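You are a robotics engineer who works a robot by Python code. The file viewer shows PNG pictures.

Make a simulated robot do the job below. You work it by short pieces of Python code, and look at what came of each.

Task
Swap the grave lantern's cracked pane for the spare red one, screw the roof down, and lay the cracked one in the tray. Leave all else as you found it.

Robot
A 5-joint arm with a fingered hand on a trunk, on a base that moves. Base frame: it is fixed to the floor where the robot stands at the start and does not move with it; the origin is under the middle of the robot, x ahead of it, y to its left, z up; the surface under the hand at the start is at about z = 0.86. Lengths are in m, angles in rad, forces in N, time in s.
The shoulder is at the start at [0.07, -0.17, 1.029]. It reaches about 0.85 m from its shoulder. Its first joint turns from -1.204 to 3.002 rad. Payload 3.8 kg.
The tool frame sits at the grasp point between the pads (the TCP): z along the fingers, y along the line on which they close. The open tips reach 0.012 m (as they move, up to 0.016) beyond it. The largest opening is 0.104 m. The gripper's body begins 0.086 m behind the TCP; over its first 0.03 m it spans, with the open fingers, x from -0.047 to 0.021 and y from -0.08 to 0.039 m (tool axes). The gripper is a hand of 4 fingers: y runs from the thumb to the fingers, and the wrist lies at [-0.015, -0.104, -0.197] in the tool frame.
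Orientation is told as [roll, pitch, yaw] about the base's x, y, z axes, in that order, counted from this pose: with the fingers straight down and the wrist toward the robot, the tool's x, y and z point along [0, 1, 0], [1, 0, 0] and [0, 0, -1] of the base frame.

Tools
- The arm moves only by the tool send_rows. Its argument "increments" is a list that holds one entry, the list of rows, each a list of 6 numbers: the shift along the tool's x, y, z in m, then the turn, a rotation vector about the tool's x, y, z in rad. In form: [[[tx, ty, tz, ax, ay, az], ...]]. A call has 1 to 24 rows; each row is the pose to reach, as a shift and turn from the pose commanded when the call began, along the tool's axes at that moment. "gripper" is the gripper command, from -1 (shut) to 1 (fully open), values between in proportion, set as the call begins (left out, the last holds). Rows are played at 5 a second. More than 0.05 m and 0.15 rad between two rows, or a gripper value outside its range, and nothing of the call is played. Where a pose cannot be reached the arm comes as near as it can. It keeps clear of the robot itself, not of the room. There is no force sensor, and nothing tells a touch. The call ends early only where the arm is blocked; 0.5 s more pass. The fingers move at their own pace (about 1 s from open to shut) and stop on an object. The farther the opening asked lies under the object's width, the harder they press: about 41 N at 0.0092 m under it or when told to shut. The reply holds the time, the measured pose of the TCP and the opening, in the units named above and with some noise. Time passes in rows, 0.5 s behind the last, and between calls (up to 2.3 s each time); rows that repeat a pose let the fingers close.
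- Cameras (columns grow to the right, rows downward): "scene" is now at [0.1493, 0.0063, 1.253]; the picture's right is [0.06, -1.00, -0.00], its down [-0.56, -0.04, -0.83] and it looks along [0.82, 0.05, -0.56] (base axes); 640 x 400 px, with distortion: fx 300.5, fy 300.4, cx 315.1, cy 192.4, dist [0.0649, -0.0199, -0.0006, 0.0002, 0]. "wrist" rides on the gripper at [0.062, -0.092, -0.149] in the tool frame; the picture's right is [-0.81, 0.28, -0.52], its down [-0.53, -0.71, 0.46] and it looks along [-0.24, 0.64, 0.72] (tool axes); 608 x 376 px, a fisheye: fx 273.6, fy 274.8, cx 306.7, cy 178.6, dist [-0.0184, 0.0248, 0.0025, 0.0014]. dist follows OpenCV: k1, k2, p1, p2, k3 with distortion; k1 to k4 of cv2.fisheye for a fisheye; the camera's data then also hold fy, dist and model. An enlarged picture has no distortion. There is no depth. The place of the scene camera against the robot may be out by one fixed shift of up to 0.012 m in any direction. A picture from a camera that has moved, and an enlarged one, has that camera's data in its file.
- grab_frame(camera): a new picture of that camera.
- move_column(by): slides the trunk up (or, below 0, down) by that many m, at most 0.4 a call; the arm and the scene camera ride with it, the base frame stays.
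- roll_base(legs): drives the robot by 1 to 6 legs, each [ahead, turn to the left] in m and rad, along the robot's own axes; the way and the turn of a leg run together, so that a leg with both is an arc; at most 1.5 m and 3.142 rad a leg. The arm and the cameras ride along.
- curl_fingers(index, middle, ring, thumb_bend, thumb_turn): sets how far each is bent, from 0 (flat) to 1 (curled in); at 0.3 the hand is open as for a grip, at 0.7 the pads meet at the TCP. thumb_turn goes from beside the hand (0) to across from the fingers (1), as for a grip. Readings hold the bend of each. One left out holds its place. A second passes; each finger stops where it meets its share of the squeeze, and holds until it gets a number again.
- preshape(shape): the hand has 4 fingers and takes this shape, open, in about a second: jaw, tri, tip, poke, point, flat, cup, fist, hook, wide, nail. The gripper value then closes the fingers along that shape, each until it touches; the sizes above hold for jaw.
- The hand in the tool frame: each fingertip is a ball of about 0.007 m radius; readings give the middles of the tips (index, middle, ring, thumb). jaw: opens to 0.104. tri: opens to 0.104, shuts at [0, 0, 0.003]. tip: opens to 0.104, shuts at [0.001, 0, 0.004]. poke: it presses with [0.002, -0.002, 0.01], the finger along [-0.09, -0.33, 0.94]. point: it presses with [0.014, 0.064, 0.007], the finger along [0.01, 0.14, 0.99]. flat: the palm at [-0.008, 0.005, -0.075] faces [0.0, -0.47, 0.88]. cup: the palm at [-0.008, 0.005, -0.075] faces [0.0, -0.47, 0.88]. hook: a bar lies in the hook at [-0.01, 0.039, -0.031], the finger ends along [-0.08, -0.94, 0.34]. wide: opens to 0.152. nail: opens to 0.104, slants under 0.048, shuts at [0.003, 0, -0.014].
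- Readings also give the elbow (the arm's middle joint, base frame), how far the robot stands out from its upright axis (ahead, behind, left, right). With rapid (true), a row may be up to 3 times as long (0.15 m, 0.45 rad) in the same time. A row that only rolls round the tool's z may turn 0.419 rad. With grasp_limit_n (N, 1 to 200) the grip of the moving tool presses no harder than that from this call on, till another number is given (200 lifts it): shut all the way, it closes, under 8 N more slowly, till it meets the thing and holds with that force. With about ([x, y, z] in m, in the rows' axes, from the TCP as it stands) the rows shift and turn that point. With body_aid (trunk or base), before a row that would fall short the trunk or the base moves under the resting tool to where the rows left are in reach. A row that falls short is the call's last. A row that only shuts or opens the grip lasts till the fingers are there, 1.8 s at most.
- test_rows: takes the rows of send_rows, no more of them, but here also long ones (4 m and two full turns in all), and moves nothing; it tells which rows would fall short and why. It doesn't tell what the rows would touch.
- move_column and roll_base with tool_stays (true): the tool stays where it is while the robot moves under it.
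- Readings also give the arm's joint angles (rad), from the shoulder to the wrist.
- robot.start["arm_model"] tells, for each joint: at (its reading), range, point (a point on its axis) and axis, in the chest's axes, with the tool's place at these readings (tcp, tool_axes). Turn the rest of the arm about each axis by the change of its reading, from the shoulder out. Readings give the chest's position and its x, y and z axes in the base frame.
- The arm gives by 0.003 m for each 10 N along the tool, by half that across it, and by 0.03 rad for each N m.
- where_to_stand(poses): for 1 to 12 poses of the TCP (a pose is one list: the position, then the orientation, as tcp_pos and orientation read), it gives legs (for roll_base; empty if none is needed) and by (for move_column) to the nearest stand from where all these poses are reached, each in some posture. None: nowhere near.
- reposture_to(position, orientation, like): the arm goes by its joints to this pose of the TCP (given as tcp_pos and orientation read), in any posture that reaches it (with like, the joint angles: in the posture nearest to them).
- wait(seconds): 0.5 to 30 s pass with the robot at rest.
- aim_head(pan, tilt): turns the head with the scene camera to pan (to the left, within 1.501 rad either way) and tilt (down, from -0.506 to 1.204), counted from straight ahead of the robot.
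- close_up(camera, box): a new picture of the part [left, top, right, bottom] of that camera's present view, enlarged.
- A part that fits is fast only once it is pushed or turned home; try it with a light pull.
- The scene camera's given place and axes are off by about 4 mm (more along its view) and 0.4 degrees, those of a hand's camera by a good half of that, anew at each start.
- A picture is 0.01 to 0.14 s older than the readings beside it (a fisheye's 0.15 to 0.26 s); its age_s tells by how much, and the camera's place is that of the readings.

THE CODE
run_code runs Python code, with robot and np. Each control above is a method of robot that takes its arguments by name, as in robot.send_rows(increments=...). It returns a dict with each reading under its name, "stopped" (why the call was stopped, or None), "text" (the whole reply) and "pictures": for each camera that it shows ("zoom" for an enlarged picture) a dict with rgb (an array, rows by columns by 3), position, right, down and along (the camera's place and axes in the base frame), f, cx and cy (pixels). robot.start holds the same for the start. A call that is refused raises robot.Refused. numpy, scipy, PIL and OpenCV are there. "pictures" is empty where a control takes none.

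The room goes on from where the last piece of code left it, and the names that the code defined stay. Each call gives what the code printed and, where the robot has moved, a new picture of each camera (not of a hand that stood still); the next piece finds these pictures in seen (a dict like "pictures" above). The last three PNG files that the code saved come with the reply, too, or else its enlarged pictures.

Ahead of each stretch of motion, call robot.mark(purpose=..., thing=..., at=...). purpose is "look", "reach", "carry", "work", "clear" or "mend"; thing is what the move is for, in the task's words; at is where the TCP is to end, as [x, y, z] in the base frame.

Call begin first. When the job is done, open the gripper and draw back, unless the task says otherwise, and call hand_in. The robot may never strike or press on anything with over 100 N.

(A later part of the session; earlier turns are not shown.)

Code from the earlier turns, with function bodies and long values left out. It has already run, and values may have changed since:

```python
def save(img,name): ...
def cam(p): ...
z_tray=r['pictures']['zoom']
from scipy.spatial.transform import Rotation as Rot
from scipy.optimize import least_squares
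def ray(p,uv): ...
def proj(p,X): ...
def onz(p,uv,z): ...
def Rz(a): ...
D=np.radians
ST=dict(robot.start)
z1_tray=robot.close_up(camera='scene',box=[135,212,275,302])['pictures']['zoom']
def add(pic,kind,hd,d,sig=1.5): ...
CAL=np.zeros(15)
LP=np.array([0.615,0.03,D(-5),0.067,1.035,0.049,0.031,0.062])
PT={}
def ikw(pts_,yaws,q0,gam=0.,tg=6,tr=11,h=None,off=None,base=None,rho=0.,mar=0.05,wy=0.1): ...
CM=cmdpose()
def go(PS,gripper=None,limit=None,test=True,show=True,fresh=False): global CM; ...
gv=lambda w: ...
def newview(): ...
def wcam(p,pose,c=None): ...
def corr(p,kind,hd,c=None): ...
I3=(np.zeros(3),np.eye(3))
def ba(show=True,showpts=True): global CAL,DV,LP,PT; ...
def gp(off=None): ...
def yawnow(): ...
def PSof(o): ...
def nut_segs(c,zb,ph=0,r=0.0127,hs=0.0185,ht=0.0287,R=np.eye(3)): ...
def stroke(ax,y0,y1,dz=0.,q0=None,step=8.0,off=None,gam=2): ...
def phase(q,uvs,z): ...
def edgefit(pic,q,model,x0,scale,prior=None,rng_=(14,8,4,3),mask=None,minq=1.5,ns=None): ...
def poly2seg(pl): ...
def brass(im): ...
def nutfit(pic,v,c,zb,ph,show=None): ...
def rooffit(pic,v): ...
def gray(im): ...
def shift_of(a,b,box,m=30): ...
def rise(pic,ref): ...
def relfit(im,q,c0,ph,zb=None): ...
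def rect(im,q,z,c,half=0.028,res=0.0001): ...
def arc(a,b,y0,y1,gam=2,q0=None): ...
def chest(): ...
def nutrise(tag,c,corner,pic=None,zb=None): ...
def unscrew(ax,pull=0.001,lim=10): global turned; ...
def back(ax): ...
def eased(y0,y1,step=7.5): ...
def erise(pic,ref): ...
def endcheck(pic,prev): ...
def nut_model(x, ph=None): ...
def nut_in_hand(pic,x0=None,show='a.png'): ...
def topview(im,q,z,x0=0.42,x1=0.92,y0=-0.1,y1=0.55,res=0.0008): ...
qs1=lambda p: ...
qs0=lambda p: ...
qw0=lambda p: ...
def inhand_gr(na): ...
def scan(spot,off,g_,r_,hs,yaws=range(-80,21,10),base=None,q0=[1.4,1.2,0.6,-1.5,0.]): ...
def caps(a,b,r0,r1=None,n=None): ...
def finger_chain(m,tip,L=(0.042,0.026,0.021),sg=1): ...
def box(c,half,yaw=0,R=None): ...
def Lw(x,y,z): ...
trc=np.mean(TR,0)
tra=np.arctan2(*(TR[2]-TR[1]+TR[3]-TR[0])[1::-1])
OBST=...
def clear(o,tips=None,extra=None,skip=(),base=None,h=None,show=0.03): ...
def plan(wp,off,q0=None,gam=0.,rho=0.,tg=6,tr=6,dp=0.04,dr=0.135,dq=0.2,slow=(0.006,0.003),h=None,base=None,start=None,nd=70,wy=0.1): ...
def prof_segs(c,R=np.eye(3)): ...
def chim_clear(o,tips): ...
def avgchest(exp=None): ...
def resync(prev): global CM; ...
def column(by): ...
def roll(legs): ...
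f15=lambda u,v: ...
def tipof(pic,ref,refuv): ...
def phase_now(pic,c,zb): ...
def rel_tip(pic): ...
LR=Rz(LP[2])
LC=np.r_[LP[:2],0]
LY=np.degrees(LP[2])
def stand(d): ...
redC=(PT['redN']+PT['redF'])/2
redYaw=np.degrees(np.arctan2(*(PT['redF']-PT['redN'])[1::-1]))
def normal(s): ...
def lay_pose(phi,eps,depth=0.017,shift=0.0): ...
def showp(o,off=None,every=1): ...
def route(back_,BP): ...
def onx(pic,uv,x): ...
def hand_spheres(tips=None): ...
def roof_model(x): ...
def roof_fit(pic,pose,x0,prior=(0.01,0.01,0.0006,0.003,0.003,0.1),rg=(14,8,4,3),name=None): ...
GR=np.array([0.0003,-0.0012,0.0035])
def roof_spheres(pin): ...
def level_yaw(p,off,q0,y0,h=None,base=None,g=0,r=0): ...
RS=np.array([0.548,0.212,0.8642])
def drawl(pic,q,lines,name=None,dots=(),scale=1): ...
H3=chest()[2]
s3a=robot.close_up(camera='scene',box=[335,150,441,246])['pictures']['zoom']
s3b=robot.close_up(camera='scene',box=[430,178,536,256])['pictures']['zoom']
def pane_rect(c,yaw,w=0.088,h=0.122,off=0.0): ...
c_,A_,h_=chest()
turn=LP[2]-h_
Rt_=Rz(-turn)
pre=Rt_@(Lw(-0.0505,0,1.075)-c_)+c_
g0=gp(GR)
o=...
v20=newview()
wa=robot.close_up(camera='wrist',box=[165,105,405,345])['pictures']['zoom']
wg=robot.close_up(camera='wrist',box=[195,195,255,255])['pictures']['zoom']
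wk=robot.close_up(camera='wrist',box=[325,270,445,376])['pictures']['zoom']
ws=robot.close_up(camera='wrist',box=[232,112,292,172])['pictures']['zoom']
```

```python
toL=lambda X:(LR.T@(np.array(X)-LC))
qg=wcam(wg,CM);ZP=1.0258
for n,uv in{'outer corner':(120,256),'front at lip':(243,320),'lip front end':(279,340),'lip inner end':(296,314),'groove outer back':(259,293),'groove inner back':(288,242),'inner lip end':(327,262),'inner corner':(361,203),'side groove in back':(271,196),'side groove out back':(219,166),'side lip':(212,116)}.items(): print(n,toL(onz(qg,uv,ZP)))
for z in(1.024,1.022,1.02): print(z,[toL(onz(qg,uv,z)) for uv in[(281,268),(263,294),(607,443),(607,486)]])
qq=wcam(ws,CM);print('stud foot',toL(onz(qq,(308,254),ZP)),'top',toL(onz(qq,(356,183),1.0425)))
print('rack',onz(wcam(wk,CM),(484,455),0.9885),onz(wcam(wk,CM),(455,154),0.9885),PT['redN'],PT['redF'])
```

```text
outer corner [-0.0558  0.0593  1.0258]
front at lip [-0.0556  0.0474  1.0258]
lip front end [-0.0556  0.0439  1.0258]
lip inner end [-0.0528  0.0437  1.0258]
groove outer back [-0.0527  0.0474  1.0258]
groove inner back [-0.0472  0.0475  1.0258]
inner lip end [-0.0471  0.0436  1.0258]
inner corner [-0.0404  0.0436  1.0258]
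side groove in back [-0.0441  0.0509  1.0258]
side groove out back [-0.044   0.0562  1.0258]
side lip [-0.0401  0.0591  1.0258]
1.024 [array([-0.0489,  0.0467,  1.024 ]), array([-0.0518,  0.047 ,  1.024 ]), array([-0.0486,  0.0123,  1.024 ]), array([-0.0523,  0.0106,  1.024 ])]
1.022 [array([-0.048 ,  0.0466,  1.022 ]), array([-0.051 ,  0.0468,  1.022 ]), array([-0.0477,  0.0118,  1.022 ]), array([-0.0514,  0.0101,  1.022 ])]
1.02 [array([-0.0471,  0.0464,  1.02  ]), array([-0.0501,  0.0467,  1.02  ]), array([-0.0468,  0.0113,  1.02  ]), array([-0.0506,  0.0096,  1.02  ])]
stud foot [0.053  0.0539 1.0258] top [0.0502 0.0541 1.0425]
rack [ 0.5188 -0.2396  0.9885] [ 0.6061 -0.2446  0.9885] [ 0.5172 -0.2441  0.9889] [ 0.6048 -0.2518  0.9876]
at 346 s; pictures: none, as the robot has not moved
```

```python
GP=np.array([0.0,-0.0005,0.0035]);g0=gp(GP);tg=Lw(-0.050,0.0018,1.005)
o=plan([[*g0,np.degrees(yawnow())],[*(tg+[0,0,0.035]),LY],[*tg,LY]],GP,slow=(0.008,0.003));showp(o,GP,2)
go(PSof(o),gripper=gv(0.03));print(ST['fingertips'])
wg2=robot.close_up(camera='wrist',box=[215,165,345,295])['pictures']['zoom']
r=go([CM,CM],gripper=-1,limit=12);print(r['fingertips']);v21=newview();POSE_PANE=CM
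wg3=robot.close_up(camera='wrist',box=[215,165,345,295])['pictures']['zoom']
wg4=robot.close_up(camera='wrist',box=[205,150,405,350])['pictures']['zoom']
save(np.hstack([wg2['rgb'],wg3['rgb']]),'a.png');save(wg4['rgb'],'b.png')
```

```text
0 [0.5726 0.0318 1.0634] [-5.6 -0.   0. ] [ 0.74 -0.    1.64 -1.74 -0.  ] 0.0
2 [0.5727 0.0342 1.0246] [-5.5 -0.   0.2] [ 0.67 -0.01  1.61 -1.64 -0.  ] 0.0
4 [0.5727 0.0342 1.0085] [-5.5 -0.   0.2] [ 0.64 -0.01  1.6  -1.6  -0.  ] 0.0
5 [0.5727 0.0342 1.005 ] [-5.5 -0.   0.2] [ 0.64 -0.01  1.59 -1.59 -0.  ] 0.0
t 347.6 tcp [0.5733, 0.0332, 1.007] ori [ 0.3  0.1 -5.6] w 0.0284 q [ 0.641 -0.005  1.59  -1.587  0.   ] chest [-0.0519, 0.2485, 1.3103] hd -5.72 stopped None
meas-cmd (array([ 0.0001, -0.0009, -0.0015]), array([ 0.1 ,  0.05, -0.06])) tilt [-5.6  0.1  0.3]
[[0.0083, 0.0224, 0.0043], [-0.0091, 0.022, 0.0041], [-0.0255, -0.0072, -0.055], [-0.0003, -0.023, 0.0029]]
t 350.1 tcp [0.5735, 0.0332, 1.0067] ori [ 0.3  0.1 -5.6] w 0.0002 q [ 0.641 -0.005  1.59  -1.587  0.   ] chest [-0.0517, 0.2484, 1.3103] hd -5.72 stopped None
meas-cmd (array([ 0.0003, -0.0009, -0.0018]), array([ 0.1 ,  0.05, -0.06])) tilt [-5.6  0.1  0.3]
[[0.0088, 0.0054, 0.0042], [-0.0084, 0.0055, 0.0037], [-0.025, -0.006, -0.0642], [-0.0001, -0.0086, 0.0034]]
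view 21 cam-cmd (array([ 0.0007, -0.0011, -0.0004]), array([0.15, 0.1 , 0.  ])) meas-cmd (array([ 0.0003, -0.0009, -0.0018]), array([ 0.1 ,  0.05, -0.06])) fk-cmd (array([ 0.0005, -0.0001, -0.0004]), array([ 0.04,  0.1 , -0.05]))
at 350 s; pictures: scene, wrist, a.png, b.png
```

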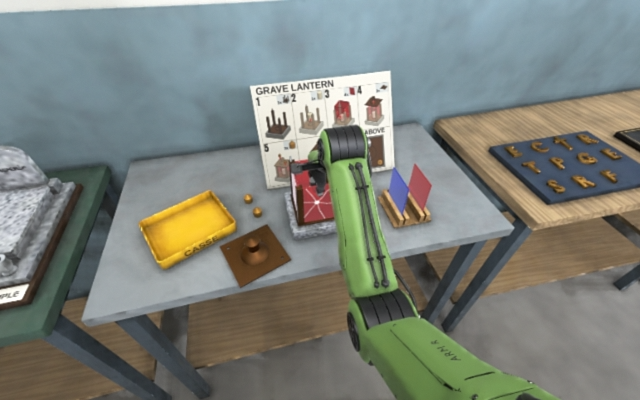

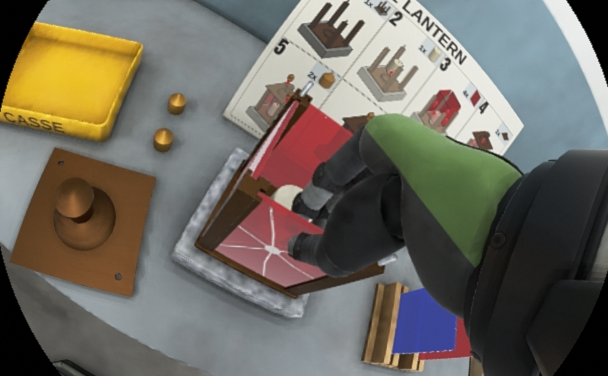

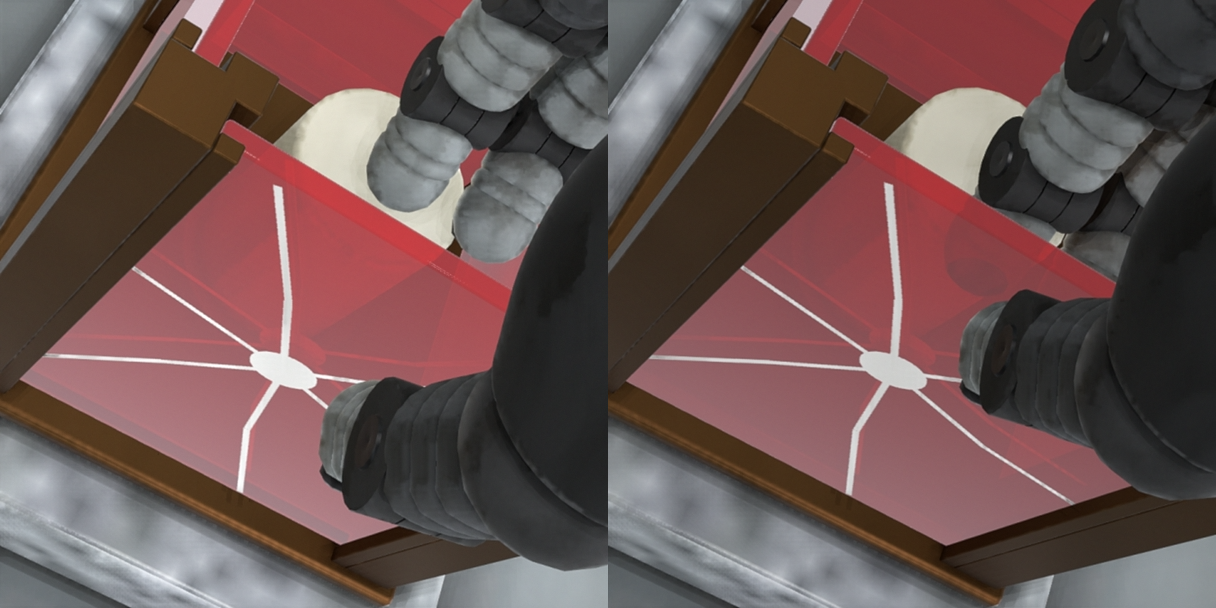

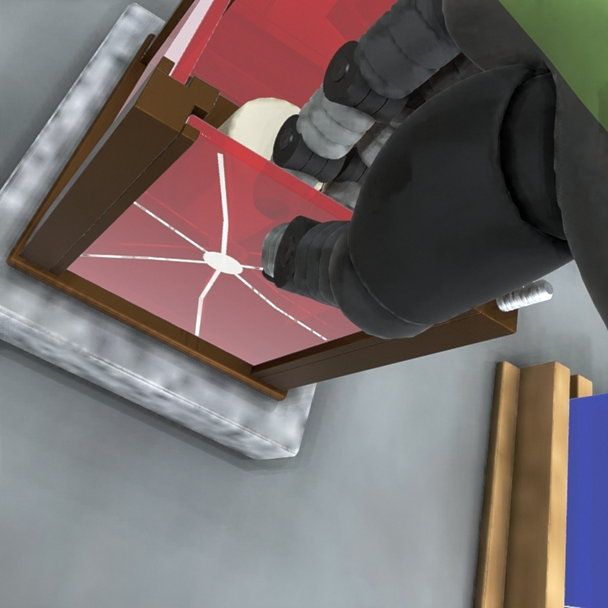

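```python
g0=gp(GP);o=plan([[*g0,LY],[g0[0],g0[1],g0[2]+0.136,LY]],GP,slow=(0.003,0.002),dp=0.018,nd=140);showp(o,GP,4)
robot.mark(purpose='carry',thing='cracked pane',at=[0.68,0.37,0.915])
r=go(PSof(o));print(r['fingertips']);v22=newview();POSE_OUT=CM
wl=robot.close_up(camera='wrist',box=[215,215,335,335])['pictures']['zoom']
wl2=robot.close_up(camera='wrist',box=[225,235,275,285])['pictures']['zoom']
wl3=robot.close_up(camera='wrist',box=[272,268,322,318])['pictures']['zoom']
sl=robot.close_up(camera='scene',box=[265,120,371,216])['pictures']['zoom']
save(wl['rgb'],'a.png');save(np.hstack([wl2['rgb'],wl3['rgb']]),'b.png');save(sl['rgb'],'c.png')
```

```text
0 [0.5727 0.0342 1.0098] [-5.5 -0.   0.2] [ 0.65 -0.01  1.6  -1.6  -0.  ] 0.0
4 [0.5727 0.0342 1.0742] [-5.5 -0.   0.2] [ 0.76 -0.01  1.64 -1.76 -0.  ] 0.0
8 [0.5727 0.0342 1.1335] [-5.5  0.   0.2] [ 0.89 -0.01  1.65 -1.89  0.  ] 0.0
10 [0.5727 0.0342 1.141 ] [-5.5  0.   0.2] [ 0.9  -0.01  1.65 -1.9   0.  ] 0.0
t 352.6 tcp [0.5735, 0.0341, 1.1459] ori [ 0.3  0.1 -5.6] w 0.0001 q [ 0.906 -0.005  1.642 -1.904  0.002] chest [-0.0517, 0.2484, 1.3103] hd -5.72 stopped None
meas-cmd (array([0.0003, 0.    , 0.0014]), array([ 0.1 ,  0.05, -0.06])) tilt [-5.6  0.1  0.3]
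[[0.0088, 0.0054, 0.0042], [-0.0084, 0.0055, 0.0037], [-0.0251, -0.0042, -0.0664], [-0.0001, -0.0086, 0.0034]]
view 22 cam-cmd (array([-0.0004, -0.0007, -0.0002]), array([-0.04,  0.08, -0.04])) meas-cmd (array([0.0003, 0.    , 0.0014]), array([ 0.1 ,  0.05, -0.06])) fk-cmd (array([ 0.0003, -0.0001, -0.0002]), array([ 0.05,  0.1 , -0.09]))
at 353 s; pictures: scene, wrist, a.png, b.png, c.png
```

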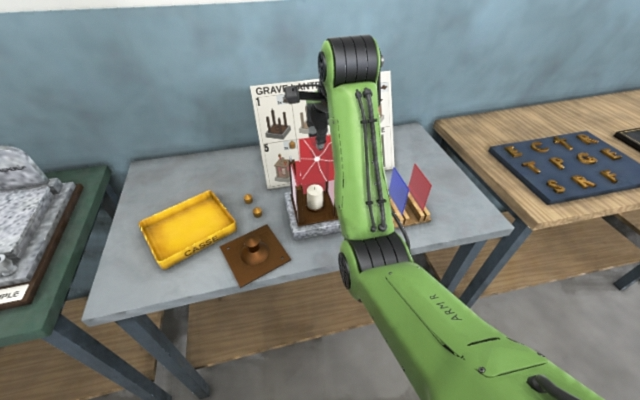

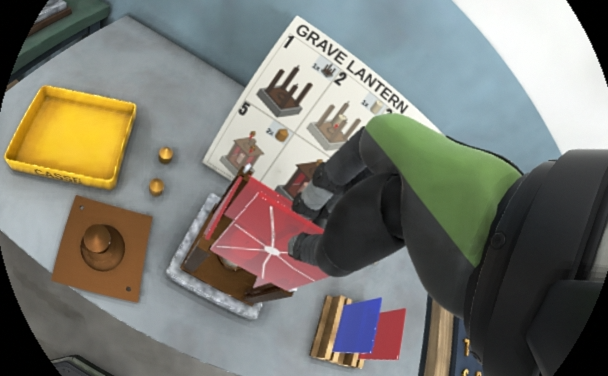

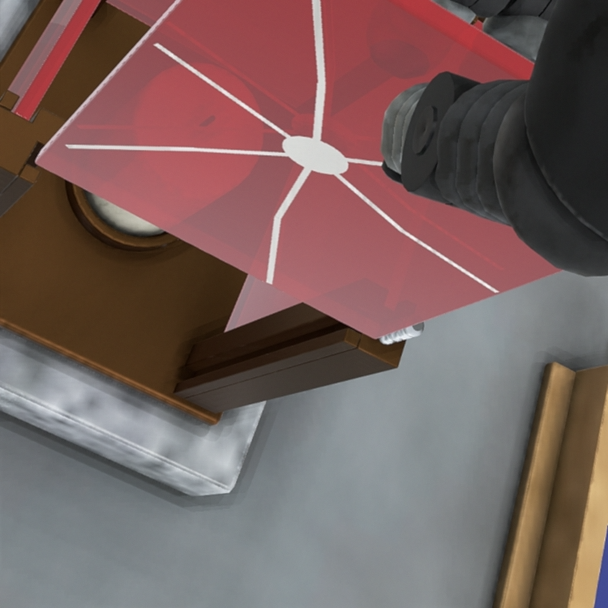

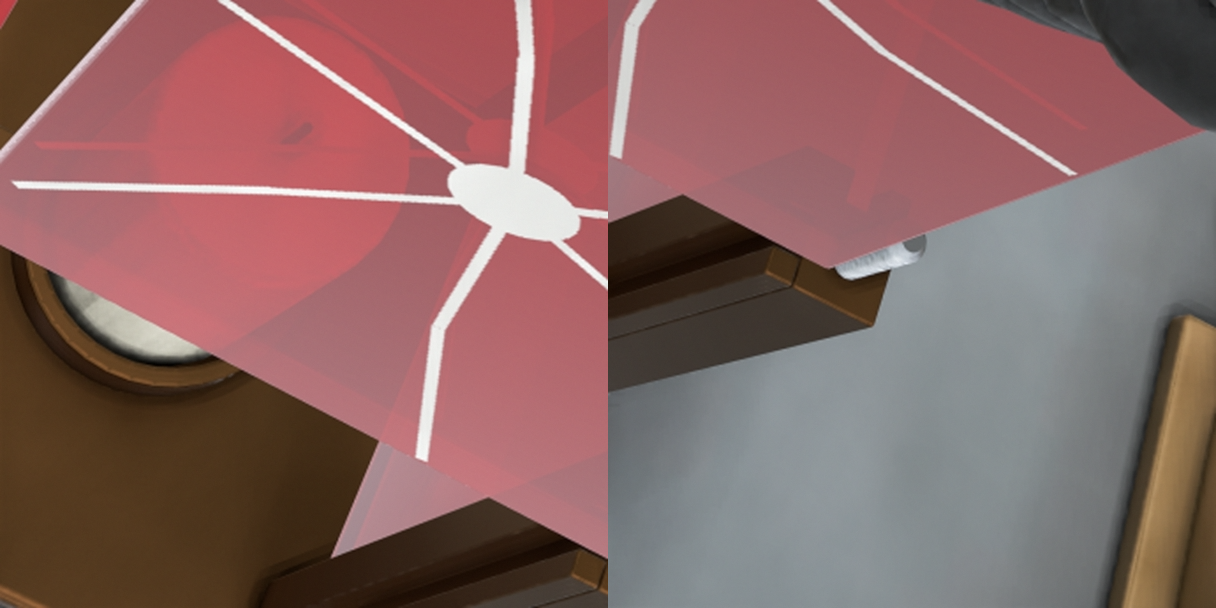

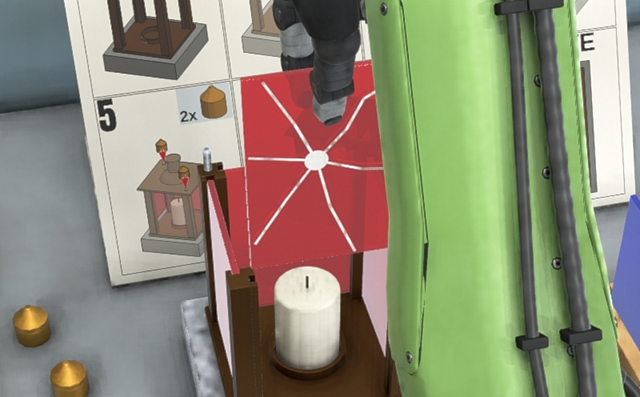

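```python
wTL=robot.close_up(camera='wrist',box=[228,158,278,208])['pictures']['zoom']
wBL=robot.close_up(camera='wrist',box=[192,218,242,268])['pictures']['zoom']
save(np.hstack([wTL['rgb'],wBL['rgb']]),'a.png');save(wl3['rgb'],'b.png')
def ony(pic,uv,y):
    o,d=ray(wcam(pic,I3),uv);return o+d*(y-o[1])/d[1]
for y in(-0.0025,-0.0035,-0.0045): print(y,ony(wl,(35,162),y),ony(wl,(374,338),y),ony(wg3,(224,130),y))
```

```text
-0.0025 [ 0.041  -0.0025  0.1187] [-0.0514 -0.0025  0.1196] [ 0.0425 -0.0025 -0.0134]
-0.0035 [ 0.0412 -0.0035  0.1156] [-0.0501 -0.0035  0.1165] [ 0.0428 -0.0035 -0.0149]
-0.0045 [ 0.0415 -0.0045  0.1126] [-0.0487 -0.0045  0.1134] [ 0.043  -0.0045 -0.0164]
at 353 s; pictures: a.png, b.png
```

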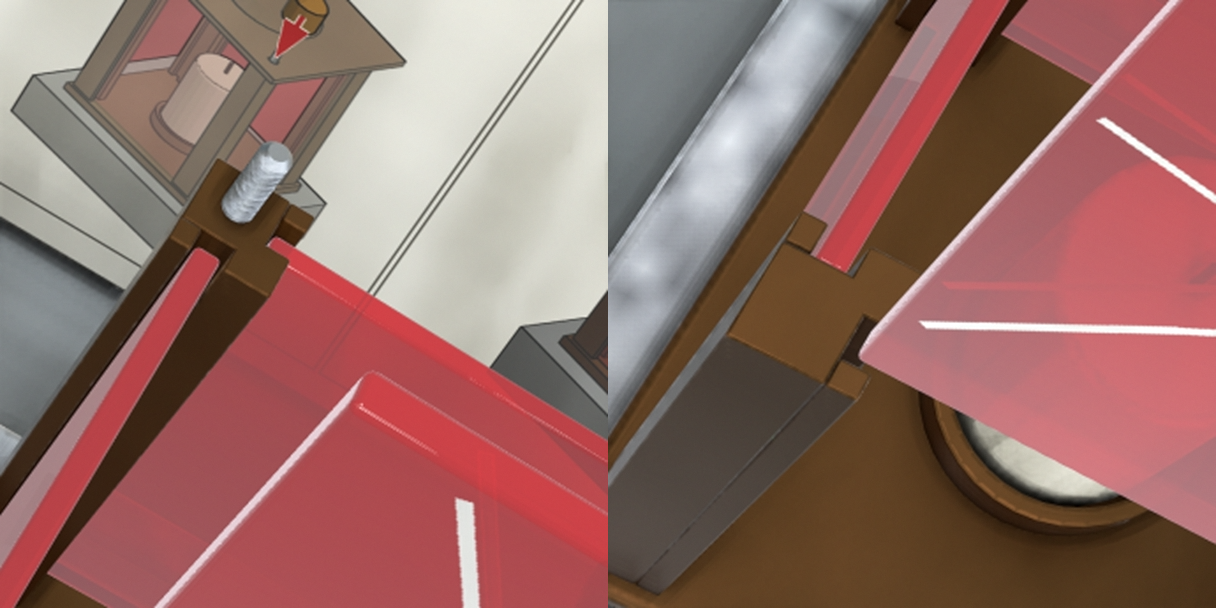

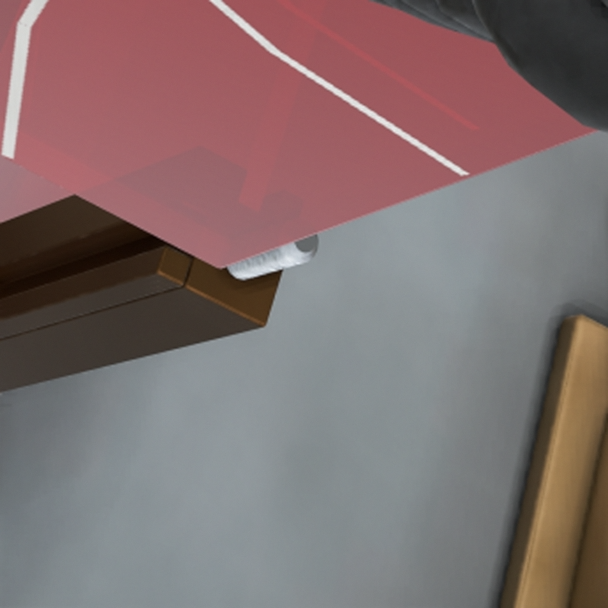

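```python
add(wk,'w',v20,{'redN':(484,455),'blueN':(348,391),'blueF':(344,88),'redF':(456,154),'rackNL':(28,386)},2)
add(s3b,'s',H3,{'redN':(480.5,176),'redF':(399,40.5),'blueN':(346,175),'blueF':(276,40)},1.5)
CAL0=CAL.copy();LP0=LP.copy();ba()
redC=(PT['redN']+PT['redF'])/2;redYaw=np.degrees(np.arctan2(*(PT['redF']-PT['redN'])[1::-1]));print(redC,redYaw,np.linalg.norm(PT['redN']-PT['redF']))
c_,A_,h_=chest()
for hd in np.arange(12,26,1.5):
    out=[]
    for h in np.arange(1.14,1.48,0.04):
        a=ikw([redC-[0,0,0.018]],[D(redYaw-90)],[0.6,0.8,0.9,-1.6,1.5],0,6,6,h=h,base=(c_[0],c_[1],D(hd)),off=GP,wy=0.3,mar=0.03)[0];out.append('%5.1f'%(np.sign(a['er'][1])*np.linalg.norm(a['er'])+a['ep']*2000))
    print(hd,out,a['q'].round(2))
```

```text
rms 0.761950295682227 cal s [ 0.0074 -0.0029  0.0028] [ 0.2165 -0.2781 -0.107 ] [-0.0004 -0.0028 -0.0068] w [-0.0015 -0.0021  0.0021] [-0.0548  0.1997 -0.069 ] sd [0.0006 0.0006 0.0011]
L [ 0.6225  0.0284 -0.0958  0.0676  1.0301  0.0505  0.029   0.0599] -5.487767956321518 sd [0.0004 0.0005 0.0028 0.0002 0.0007 0.0002 0.0004 0.0007]
{0: array([0.3, 0. , 0.4]), 1: array([-0. , -0.1,  0. ]), 2: array([ 0.3,  0.2, -0.2]), 12: array([-0. ,  0.1, -1.4]), 20: array([-0.8, -0.8,  0.5])}
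NL [0.5616 0.1022 1.0301]
NR [ 0.5487 -0.0324  1.0301]
FR [ 0.6833 -0.0454  1.0301]
FL [0.6963 0.0893 1.0301]
finFL [0.6776 0.0739 1.0591]
finNR [ 0.5674 -0.017   1.0591]
chim [0.6225 0.0284 1.09  ]
blueF [ 0.6105 -0.1902  0.9891]
blueN [ 0.5225 -0.1823  0.9898]
rackNL [ 0.51   -0.1609  0.864 ]
rackNR [ 0.5008 -0.2705  0.8673]
redF [ 0.6057 -0.2503  0.9885]
redN [ 0.5175 -0.2424  0.9896]
[('finFL', 'w', array([ 0.5, -2.9])), ('chim', 'w', array([ 2.2, -1.6])), ('rackNR', 'w', array([-3.3, -0.9]))]
tips [-0.2 -2.   1.1 -0.5 -1.2  1.3 -0.8 -0.6]
[ 0.5616 -0.2464  0.989 ] -5.095693571763766 0.08851753015008514
12.0 [' 13.1', '  5.9', '  4.5', '  3.8', '  3.8', '  4.3', '  5.5', '  7.2', '  9.8'] [ 0.65  0.65  0.58 -1.19  1.51]
13.5 [' 15.0', '  4.0', '  2.6', '  2.0', '  2.0', '  2.6', '  3.8', '  5.6', '  8.3'] [ 0.63  0.67  0.59 -1.2   1.52]
15.0 [' 16.4', '  2.1', '  0.7', '  0.1', '  0.1', '  0.8', '  2.1', '  4.0', '  6.8'] [ 0.61  0.69  0.59 -1.21  1.54]
16.5 [' 18.0', '  3.8', ' -1.2', ' -1.9', ' -1.8', ' -1.0', '  0.4', '  2.4', '  5.3'] [ 0.59  0.71  0.59 -1.22  1.55]
18.0 [' 20.1', '  7.4', ' -3.2', ' -3.8', ' -3.7', ' -2.8', ' -1.4', '  0.8', '  3.8'] [ 0.57  0.73  0.58 -1.23  1.56]
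19.5 [' 23.2', ' 11.2', ' -5.2', ' -5.8', ' -5.6', ' -4.7', ' -3.1', ' -0.9', '  2.3'] [ 0.56  0.75  0.57 -1.24  1.56]
21.0 [' 26.9', ' 15.2', ' -7.3', ' -7.9', ' -7.6', ' -6.6', ' -4.9', ' -2.5', '  0.8'] [ 0.54  0.77  0.56 -1.24  1.57]
22.5 [' 31.5', ' 19.4', ' -9.4', ' -9.9', ' -9.6', ' -8.5', ' -6.7', ' -4.2', ' -0.7'] [ 0.53  0.78  0.54 -1.25  1.58]
24.0 [' 35.8', ' 24.1', '-11.5', '-12.0', '-11.6', '-10.4', ' -8.5', ' -5.8', ' -2.1'] [ 0.53  0.8   0.5  -1.24  1.57]
25.5 [' 48.8', ' 29.4', '-13.6', '-14.1', '-13.6', '-12.3', '-10.3', ' -7.4', ' -3.4'] [ 0.54  0.82  0.45 -1.23  1.57]
at 353 s; pictures: none, as the robot has not moved
```

```python
LP=LP0.copy();LP[4]=1.0297;CALB=CAL.copy();CAL=(CAL0+CALB)/2
g0=gp(GP);o=plan([[*g0,LY],[g0[0]-0.002,g0[1],g0[2]+0.014,LY]],GP,slow=(0.008,0.006));print(o[-1]['q'])
go(PSof(o),show=False)
c_,A_,h_=chest();d=trc[:2]-c_[:2];HT=np.arctan2(d[1],d[0])+np.arcsin(0.1575/np.linalg.norm(d));print(np.degrees(HT))
roll([[0,HT-h_]]);v23=newview();H4=chest()[2]
wt=robot.close_up(camera='wrist',box=[180,120,400,340])['pictures']['zoom']
st=robot.close_up(camera='scene',box=[255,160,385,260])['pictures']['zoom']
```

```text
[ 0.9332 -0.005   1.649  -1.9365  0.0002]
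21.062191971821395
t 355.5 tcp [0.6009, 0.341, 1.1596] ori [ 0.3  0.1 21.5] w 0.0001 q [ 0.934 -0.005  1.648 -1.937  0.002] chest [-0.0516, 0.2489, 1.3103] hd -5.72 stopped None
chest from tool [-0.0511  0.2493  1.3092] 21.31 read [-0.0516  0.2489  1.3103] 21.35
view 23 cam-cmd (array([ 0.0011, -0.0002,  0.001 ]), array([-0.05, -0.05,  0.06])) meas-cmd (array([0.0003, 0.0005, 0.0013]), array([ 0.08,  0.01, -0.05])) fk-cmd (array([-0.0002,  0.0004,  0.0005]), array([-0.03, -0.05, -0.04]))
at 356 s; pictures: scene, wrist, 421_zoom.png, 422_zoom.png
```

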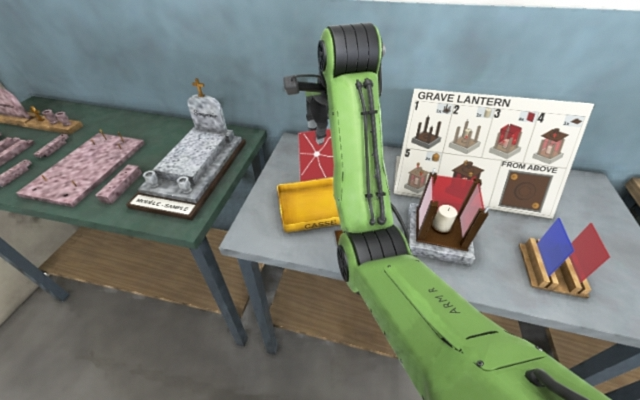

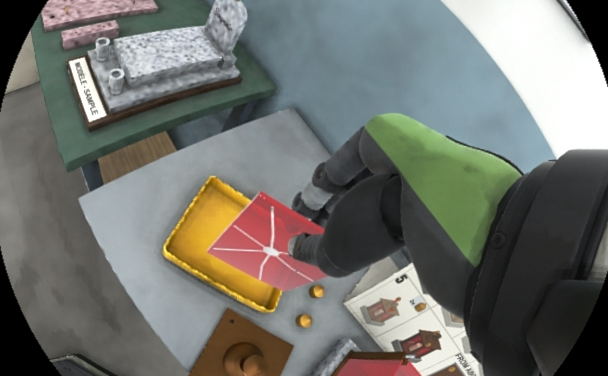

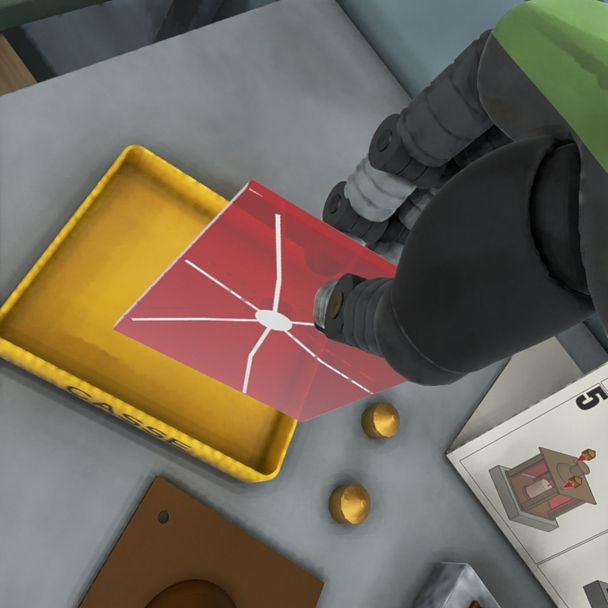

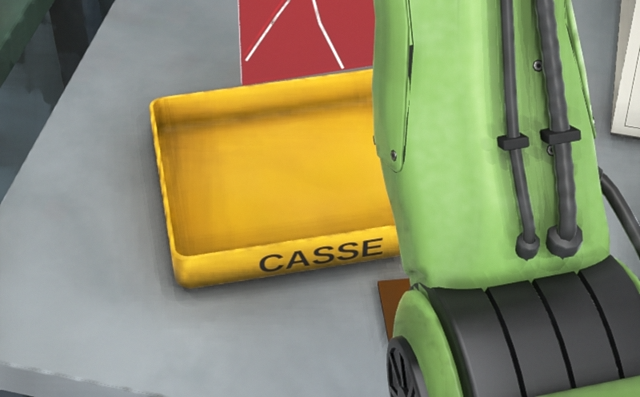

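```python
def rim_model(x,inset=0.0,z=None,cut=0.012):
    cx,cy,zr,yw,a,b=x;a=a-inset;b=b-inset;R=Rz(yw);z=zr if z is None else z
    A=np.array([[a,-b+cut,0],[a-cut,b,0],[-a,b-cut,0],[-a+cut,-b,0]]);Bq=np.array([[a,b-cut,0],[-a+cut,b,0],[-a,-b+cut,0],[a-cut,-b,0]])
    return A@R.T+[cx,cy,z],Bq@R.T+[cx,cy,z]
views=[(wt,wcam(wt,CM)),(st,corr(cam(st),'s',H4)),(z_tray,qs0(z_tray)),(z1_tray,qs1(z1_tray))]
# picked points on the rim's outer silhouette: view, side (0 far,1 left,2 near,3 right), pixel
pk=[(0,0,(150,152)),(0,0,(222,197)),(0,1,(120,152)),(0,1,(3,305)),(0,3,(297,425)),(0,3,(283,462)),
    (1,0,(175,95)),(1,0,(238,86)),(1,1,(150,112)),(2,0,(200,115)),(2,0,(490,78)),(2,1,(143,143)),(2,1,(84,268)),
    (3,0,(85,180)),(3,0,(350,54)),(3,3,(410,53)),(3,3,(545,111))]
pk_in=[(1,2,(200,254)),(1,2,(380,228)),(2,2,(120,282)),(2,2,(490,226)),(3,2,(275,297)),(3,2,(535,139)),(0,2,(20,348)),(0,2,(240,466))]
def res(x):
    r=[];R=Rz(x[3])
    for L_,ins in((pk,0),(pk_in,0.0025)):
        for v,s,uv in L_:
            l=R.T@(onz(views[v][1],uv,x[2])-[x[0],x[1],0]);r.append(([l[0]-x[4],l[1]-x[5],-l[0]-x[4],-l[1]-x[5]][s]+ins)*(2 if v==0 else 1))
    return np.array(r)*1000
s=least_squares(res,[trc[0],trc[1],0.892,tra,0.08,0.1],x_scale=0.01);XT=s.x;print(XT,np.degrees(XT[3]),s.fun.round(1))
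def tl(pic,q): return drawl(pic,q,[np.array(p) for p in zip(*rim_model(XT))]+[np.array(p) for p in zip(*rim_model(XT,0.0025,0.8625))])
save(tl(*views[0]),'a.png');save(np.vstack([tl(*views[1]),tl(*views[2])]),'b.png');save(tl(*views[3]),'c.png')
```

```text
[0.6776 0.363  0.8937 0.3436 0.0797 0.1003] 19.687304301667968 [ 0.7  1.3  3.   0.  -0.6 -1.1 -1.2 -0.4 -1.9 -2.1 -1.4 -1.7 -2.6 -0.6  1.6  1.7  1.6  0.5  1.5 -0.5 -0.7 -1.2 -2.9 -0.6  2.3]
at 356 s; pictures: a.png, b.png, c.png
```

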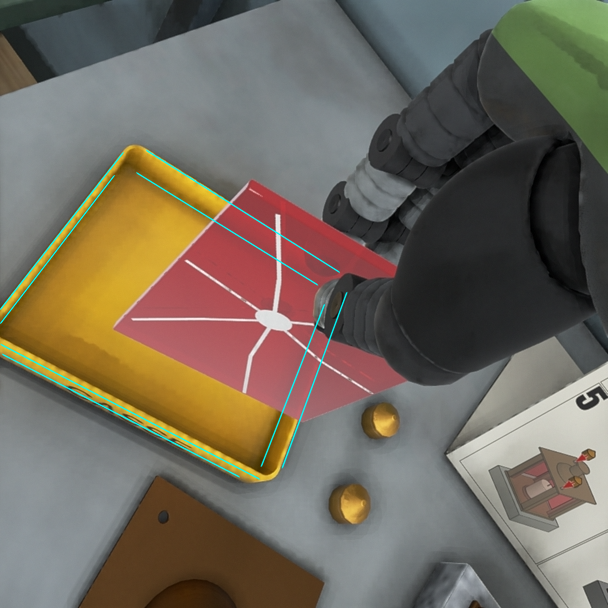

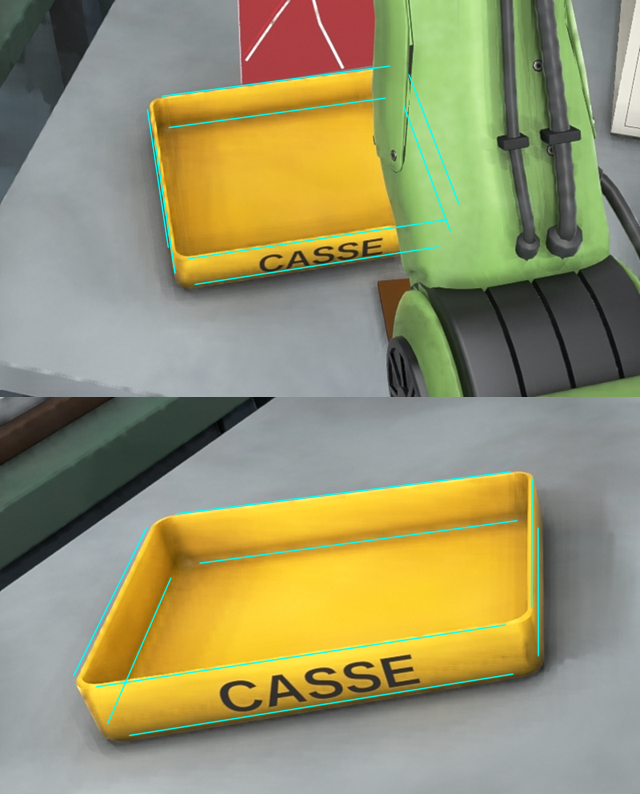

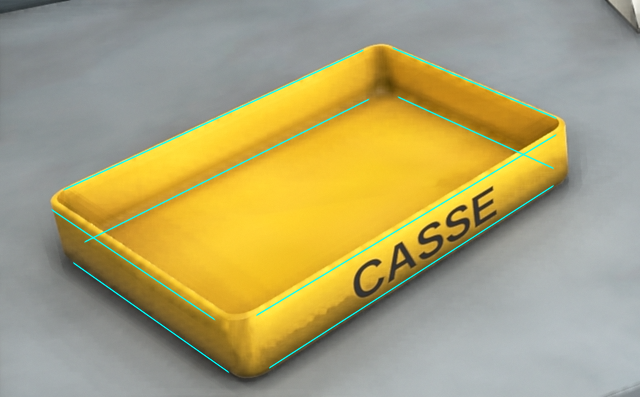

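```python
TU=np.array([np.cos(XT[3]),np.sin(XT[3]),0]);TV=np.array([-TU[1],TU[0],0]);TC=np.r_[XT[:2],0];ZF=0.864;AIN=XT[4]-0.0035
for k,(ax_,sg) in{'trayN':(0,-1),'trayF':(0,1),'trayL':(1,1),'trayR':(1,-1)}.items():
    hx=np.array([XT[4]-0.00175,XT[5]-0.00175]);c=np.zeros(3);c[ax_]=sg*hx[ax_];hh=np.r_[hx,0.017];hh[ax_]=0.00175;OBST[k]=box(np.r_[XT[:2],0.8767]+Rz(XT[3])@c,hh,XT[3])
OBST['trayB']=box([XT[0],XT[1],0.862],[XT[4],XT[5],0.002],XT[3])
PB=np.array([-0.003,-0.003,0.111])
def pane_spheres(pb=PB): return np.array(caps(pb+[0.043,0,-0.002],pb+[-0.043,0,-0.002],0.002,n=9)+caps(pb+[0.043,0,-0.002],pb+[0.043,0,-0.124],0.002,n=12)+caps(pb+[-0.043,0,-0.002],pb+[-0.043,0,-0.124],0.002,n=12))
c_,A_,h_=chest();b0=gp(PB)
# lateral place: in the arm's own plane
lat=lambda s:(lambda p:p+TV*((-0.1575-(A_.T@(p-c_))[1])))(TC+TU*s)
Bp=lat(AIN-0.008);print((Bp-TC)@TV)
YT=np.degrees(h_)-0.3
o=plan([[*b0,np.degrees(yawnow())],[*(lat(0.03)+[0,0,0.985]),YT],[*(lat(AIN-0.012)+[0,0,0.915]),YT],[*(Bp+[0,0,ZF+0.010]),YT]],PB,gam=D(np.array([0,-9,-18,-20])),slow=(0.012,0.004),dp=0.04,nd=100);showp(o,PB)
res=clear(o,extra=pane_spheres(),show=0.04)
go(PSof(o));newview()
wt=robot.close_up(camera='wrist',box=[150,140,350,340])['pictures']['zoom']
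st=robot.close_up(camera='scene',box=[262,150,368,246])['pictures']['zoom']
def pane_tool(pb=PB,y=-0.002): return np.array([[0.0448,y,0],[-0.0448,y,0],[-0.0448,y,-0.126],[0.0448,y,-0.126],[0.0448,y,0]])+pb
LN=[np.array(p) for p in zip(*rim_model(XT))]+[np.array(p) for p in zip(*rim_model(XT,0.0035,ZF))]+[pane_tool()@CM[1].T+CM[0]]
drawl(wt,wcam(wt,CM),LN,'a.png',scale=1.5);drawl(st,corr(cam(st),'s',H4),LN,'b.png',scale=1.5)
```

```text
0.003820435498744189
0 [0.6182 0.3441 1.0422] [21.4 -1.3  0.2] [ 0.94 -0.    1.58 -1.86  0.  ] 0.0
1 [0.6541 0.3569 1.0268] [21.2 -4.   0.2] [ 0.95 -0.    1.47 -1.7   0.  ] 0.0
2 [0.6879 0.3692 1.0027] [21.1 -7.   0.2] [ 0.94  0.    1.35 -1.52  0.01] 0.0
3 [0.7146 0.3794 0.9714] [ 21.1 -11.1   0.2] [ 0.89  0.    1.29 -1.33  0.01] 0.0
4 [0.7317 0.3861 0.9356] [ 21.1 -15.6   0.2] [ 0.81  0.    1.26 -1.15  0.01] 0.0
5 [0.738  0.3886 0.9061] [ 21.1 -18.4   0.3] [ 0.74  0.    1.25 -1.02  0.01] 0.0
6 [0.7398 0.3893 0.8892] [ 21.1 -19.3   0.3] [ 0.72  0.    1.22 -0.95  0.01] 0.0
7 [0.7404 0.3895 0.8795] [ 21.1 -19.7   0.3] [ 0.7   0.    1.21 -0.92  0.01] 0.0
8 [0.7405 0.3895 0.874 ] [ 21.1 -20.    0.3] [ 0.69  0.    1.2  -0.9   0.01] 0.0
clear {'table': (0.0137, 'held', 8), 'trayF': (0.0056, 'held', 8), 'trayB': (0.0097, 'held', 8)}
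t 357.7 tcp [0.7064, 0.3799, 0.9785] ori [  0.2 -19.8  21.3] w 0.0001 q [ 0.693 -0.002  1.203 -0.904  0.002] chest [-0.0515, 0.2486, 1.3103] hd 21.35 stopped None
meas-cmd (array([-0.0004,  0.0007, -0.0008]), array([-0.14,  0.13,  0.23])) tilt [ 21.3 -19.8   0.2]
view 24 cam-cmd (array([0.0006, 0.0002, 0.0002]), array([-0.25,  0.19,  0.22])) meas-cmd (array([-0.0004,  0.0007, -0.0008]), array([-0.14,  0.13,  0.23])) fk-cmd (array([-0.0012,  0.0014,  0.0005]), array([-0.13,  0.12,  0.22]))
at 358 s; pictures: scene, wrist, a.png, b.png
```

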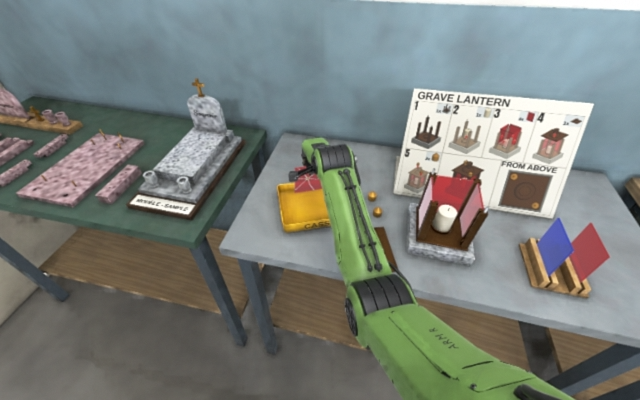

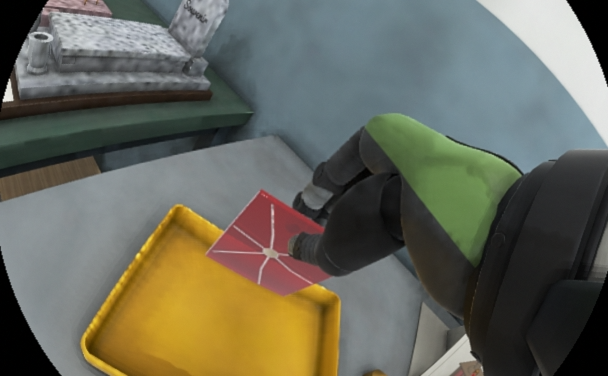

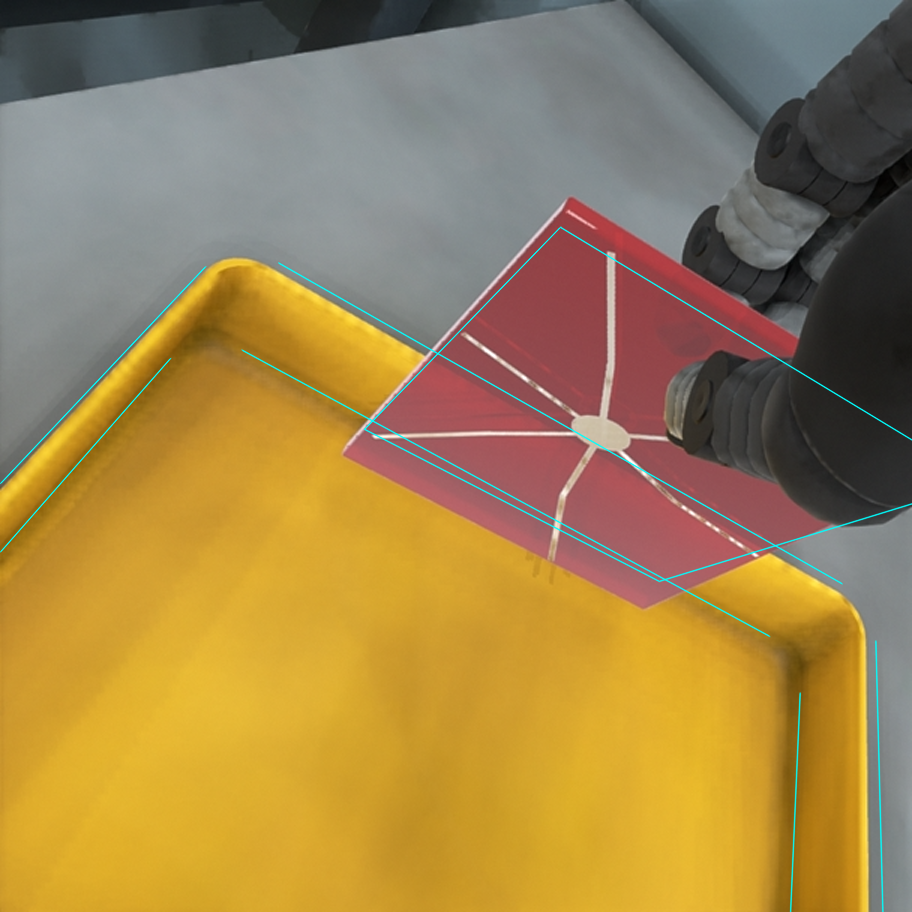

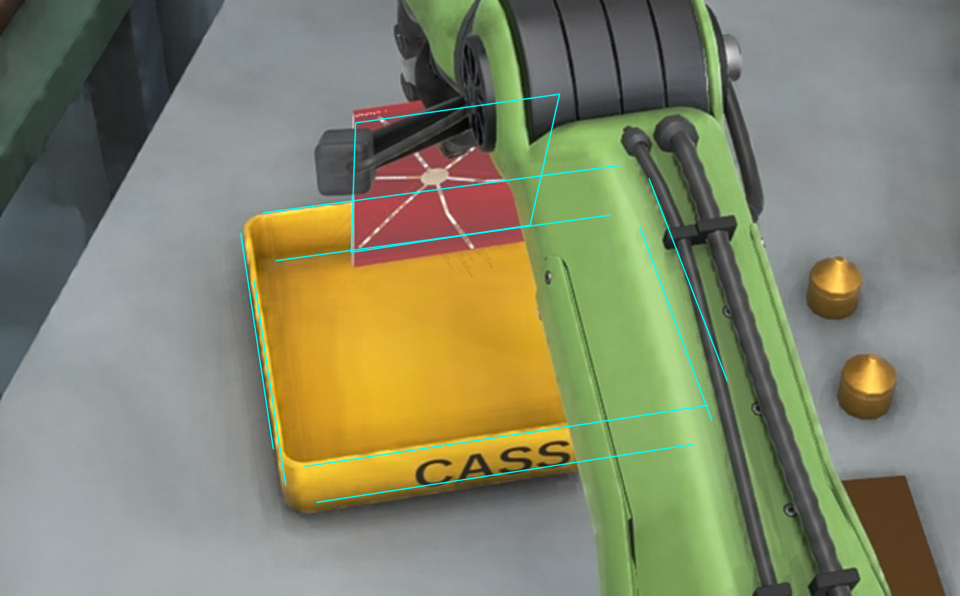

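```python
PWID,PHT,PTK=0.0895,0.1255,0.0038
def pane_pose(x):
    # x: top-centre of the mid plane (tool), rotation vector
    return np.array(x[:3]),Rot.from_rotvec(x[3:6]).as_matrix()
def pane_pts(x,face=-1):
    t,R=pane_pose(x);w=PWID/2;y=face*PTK/2
    return {k:t+R@np.array(v) for k,v in{'TL':[w,y,0],'BL':[w,y,PHT],'BR':[-w,y,PHT],'TR':[-w,y,0]}.items()}
def pane_fit(obs,tips=None,x0=None):
    tips=np.array(ST['fingertips'] if tips is None else tips);mid=((tips[0]+tips[1])/2+tips[3])/2
    def f(x):
        Pn=pane_pts(x);t,R=pane_pose(x)
        r=[(proj(wcam(p,I3),Pn[k])[0]-uv)/np.hypot(1,p['f']*0.0001/0.25) for p,k,uv in obs]
        return np.r_[np.concatenate(r),((mid-t)@R[:,1])/0.0006,(R[:,1]@(tips[0]-tips[1]))/0.0006]
    s=least_squares(f,[0,-0.001,-0.015,0,0,0] if x0 is None else x0,x_scale=[1e-3]*3+[1e-2]*3);x=s.x;t,R=pane_pose(x)
    print('pane top',x[:3],'rot deg',np.degrees(x[3:]).round(2),'bottom',t+R@[0,0,PHT],'res',s.fun.round(1));return x
xp0=pane_fit([(wTL,'TL',(355,402)),(wBL,'BL',(254,360)),(wl3,'BR',(224,269))])
xp=pane_fit([(wt,'TL',f15(564,209)),(wt,'BL',f15(343,454)),(wt,'BR',f15(644,609))])
t_,R_=pane_pose(xp);PBn=t_+R_@[0,0,PHT];bw=CM[0]+CM[1]@PBn;print('bottom: from far wall',AIN-(bw-TC)@TU,'over floor',bw[2]-ZF,'lean',np.degrees(np.arccos(-(CM[1]@R_)[2,2])))
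q=wcam(wt,CM)
for uv in[(300,283),(400,340),(800,568)]: print('far rim',[(round((onz(q,f15(*uv),z)-TC)@TU,4)) for z in(0.891,0.8937)])
for uv in[(230,345),(330,395),(760,640)]: print('far foot',(onz(q,f15(*uv),ZF)-TC)@TU)
```

```text
pane top [-0.0021 -0.0013 -0.0147] rot deg [ 1.07 -0.64  0.23] bottom [-0.0035 -0.0036  0.1108] res [-0.   0.  -0.1 -0.2  0.1  0.2 -0.3  1.7]
pane top [-0.0023 -0.0001 -0.0145] rot deg [5.1  0.35 0.41] bottom [-0.0014 -0.0113  0.1105] res [-0.   0.1 -0.1 -0.3  0.1  0.3 -0.2  1.7]
bottom: from far wall 0.01596263964095715 over floor 0.007604231886962909 lean 14.913451624877146
far rim [np.float64(0.08), np.float64(0.0775)]
far rim [np.float64(0.0799), np.float64(0.0774)]
far rim [np.float64(0.0795), np.float64(0.077)]
far foot 0.07573108082754333
far foot 0.07689117843564043
far foot 0.07339331659975633
at 358 s; pictures: none, as the robot has not moved
```

```python
AIN=0.075;Bt=bw+TU*((AIN-0.0035)-(bw-TC)@TU);Bt[2]=ZF+0.0002
o=plan([[*bw,YT],[*(Bt-TU*0.001+[0,0,0.004]),YT],[*Bt,YT]],PBn,gam=D(np.array([-20,-22.5,-23])),slow=(0.005,0.002),nd=60);showp(o,PBn)
go(PSof(o));newview()
wt=robot.close_up(camera='wrist',box=[150,140,350,340])['pictures']['zoom']
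r=go([CM,CM],gripper=gv(0.083));print(r['fingertips'])
wt2=robot.close_up(camera='wrist',box=[150,170,350,370])['pictures']['zoom']
st=robot.close_up(camera='scene',box=[262,150,368,246])['pictures']['zoom']
save(np.hstack([wt['rgb'],wt2['rgb']]),'a.png');save(st['rgb'],'b.png')
```

```text
0 [0.7386 0.3903 0.8706] [ 21.1 -21.2   0.2] [ 0.69  0.    1.18 -0.86  0.01] 0.0
1 [0.7419 0.3915 0.8686] [ 21.1 -22.3   0.2] [ 0.68  0.    1.18 -0.83  0.01] 0.0
2 [0.7429 0.3918 0.8664] [ 21.1 -22.8   0.2] [ 0.68  0.    1.17 -0.81  0.01] 0.0
3 [0.7431 0.3919 0.8642] [ 21.1 -23.    0.2] [ 0.67  0.    1.17 -0.8   0.01] 0.0
t 358.7 tcp [0.7118, 0.3801, 0.9695] ori [  0.2 -22.8  21.1] w 0.0001 q [ 0.675  0.     1.169 -0.803  0.003] chest [-0.0515, 0.2485, 1.3103] hd 21.35 stopped None
meas-cmd (array([-0.0004, -0.0009, -0.0009]), array([-0.08,  0.18,  0.08])) tilt [ 21.1 -22.8   0.2]
view 25 cam-cmd (array([ 0.0004, -0.0003,  0.0013]), array([-0.24,  0.23,  0.16])) meas-cmd (array([-0.0004, -0.0009, -0.0009]), array([-0.08,  0.18,  0.08])) fk-cmd (array([-0.0008,  0.0003, -0.0011]), array([-0.21,  0.3 ,  0.11]))
t 360.7 tcp [0.7115, 0.3802, 0.9707] ori [  0.2 -22.8  21.1] w 0.0862 q [ 0.672  0.     1.175 -0.803  0.003] chest [-0.0518, 0.2485, 1.3103] hd 21.35 stopped None
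meas-cmd (array([-0.0007, -0.0008,  0.0003]), array([-0.08,  0.18,  0.08])) tilt [ 21.1 -22.8   0.2]
[[0.0097, 0.048, 0.0041], [-0.0081, 0.0486, 0.004], [-0.0244, -0.0072, -0.054], [0.0007, -0.052, 0.0036]]
at 361 s; pictures: scene, wrist, a.png, b.png
```

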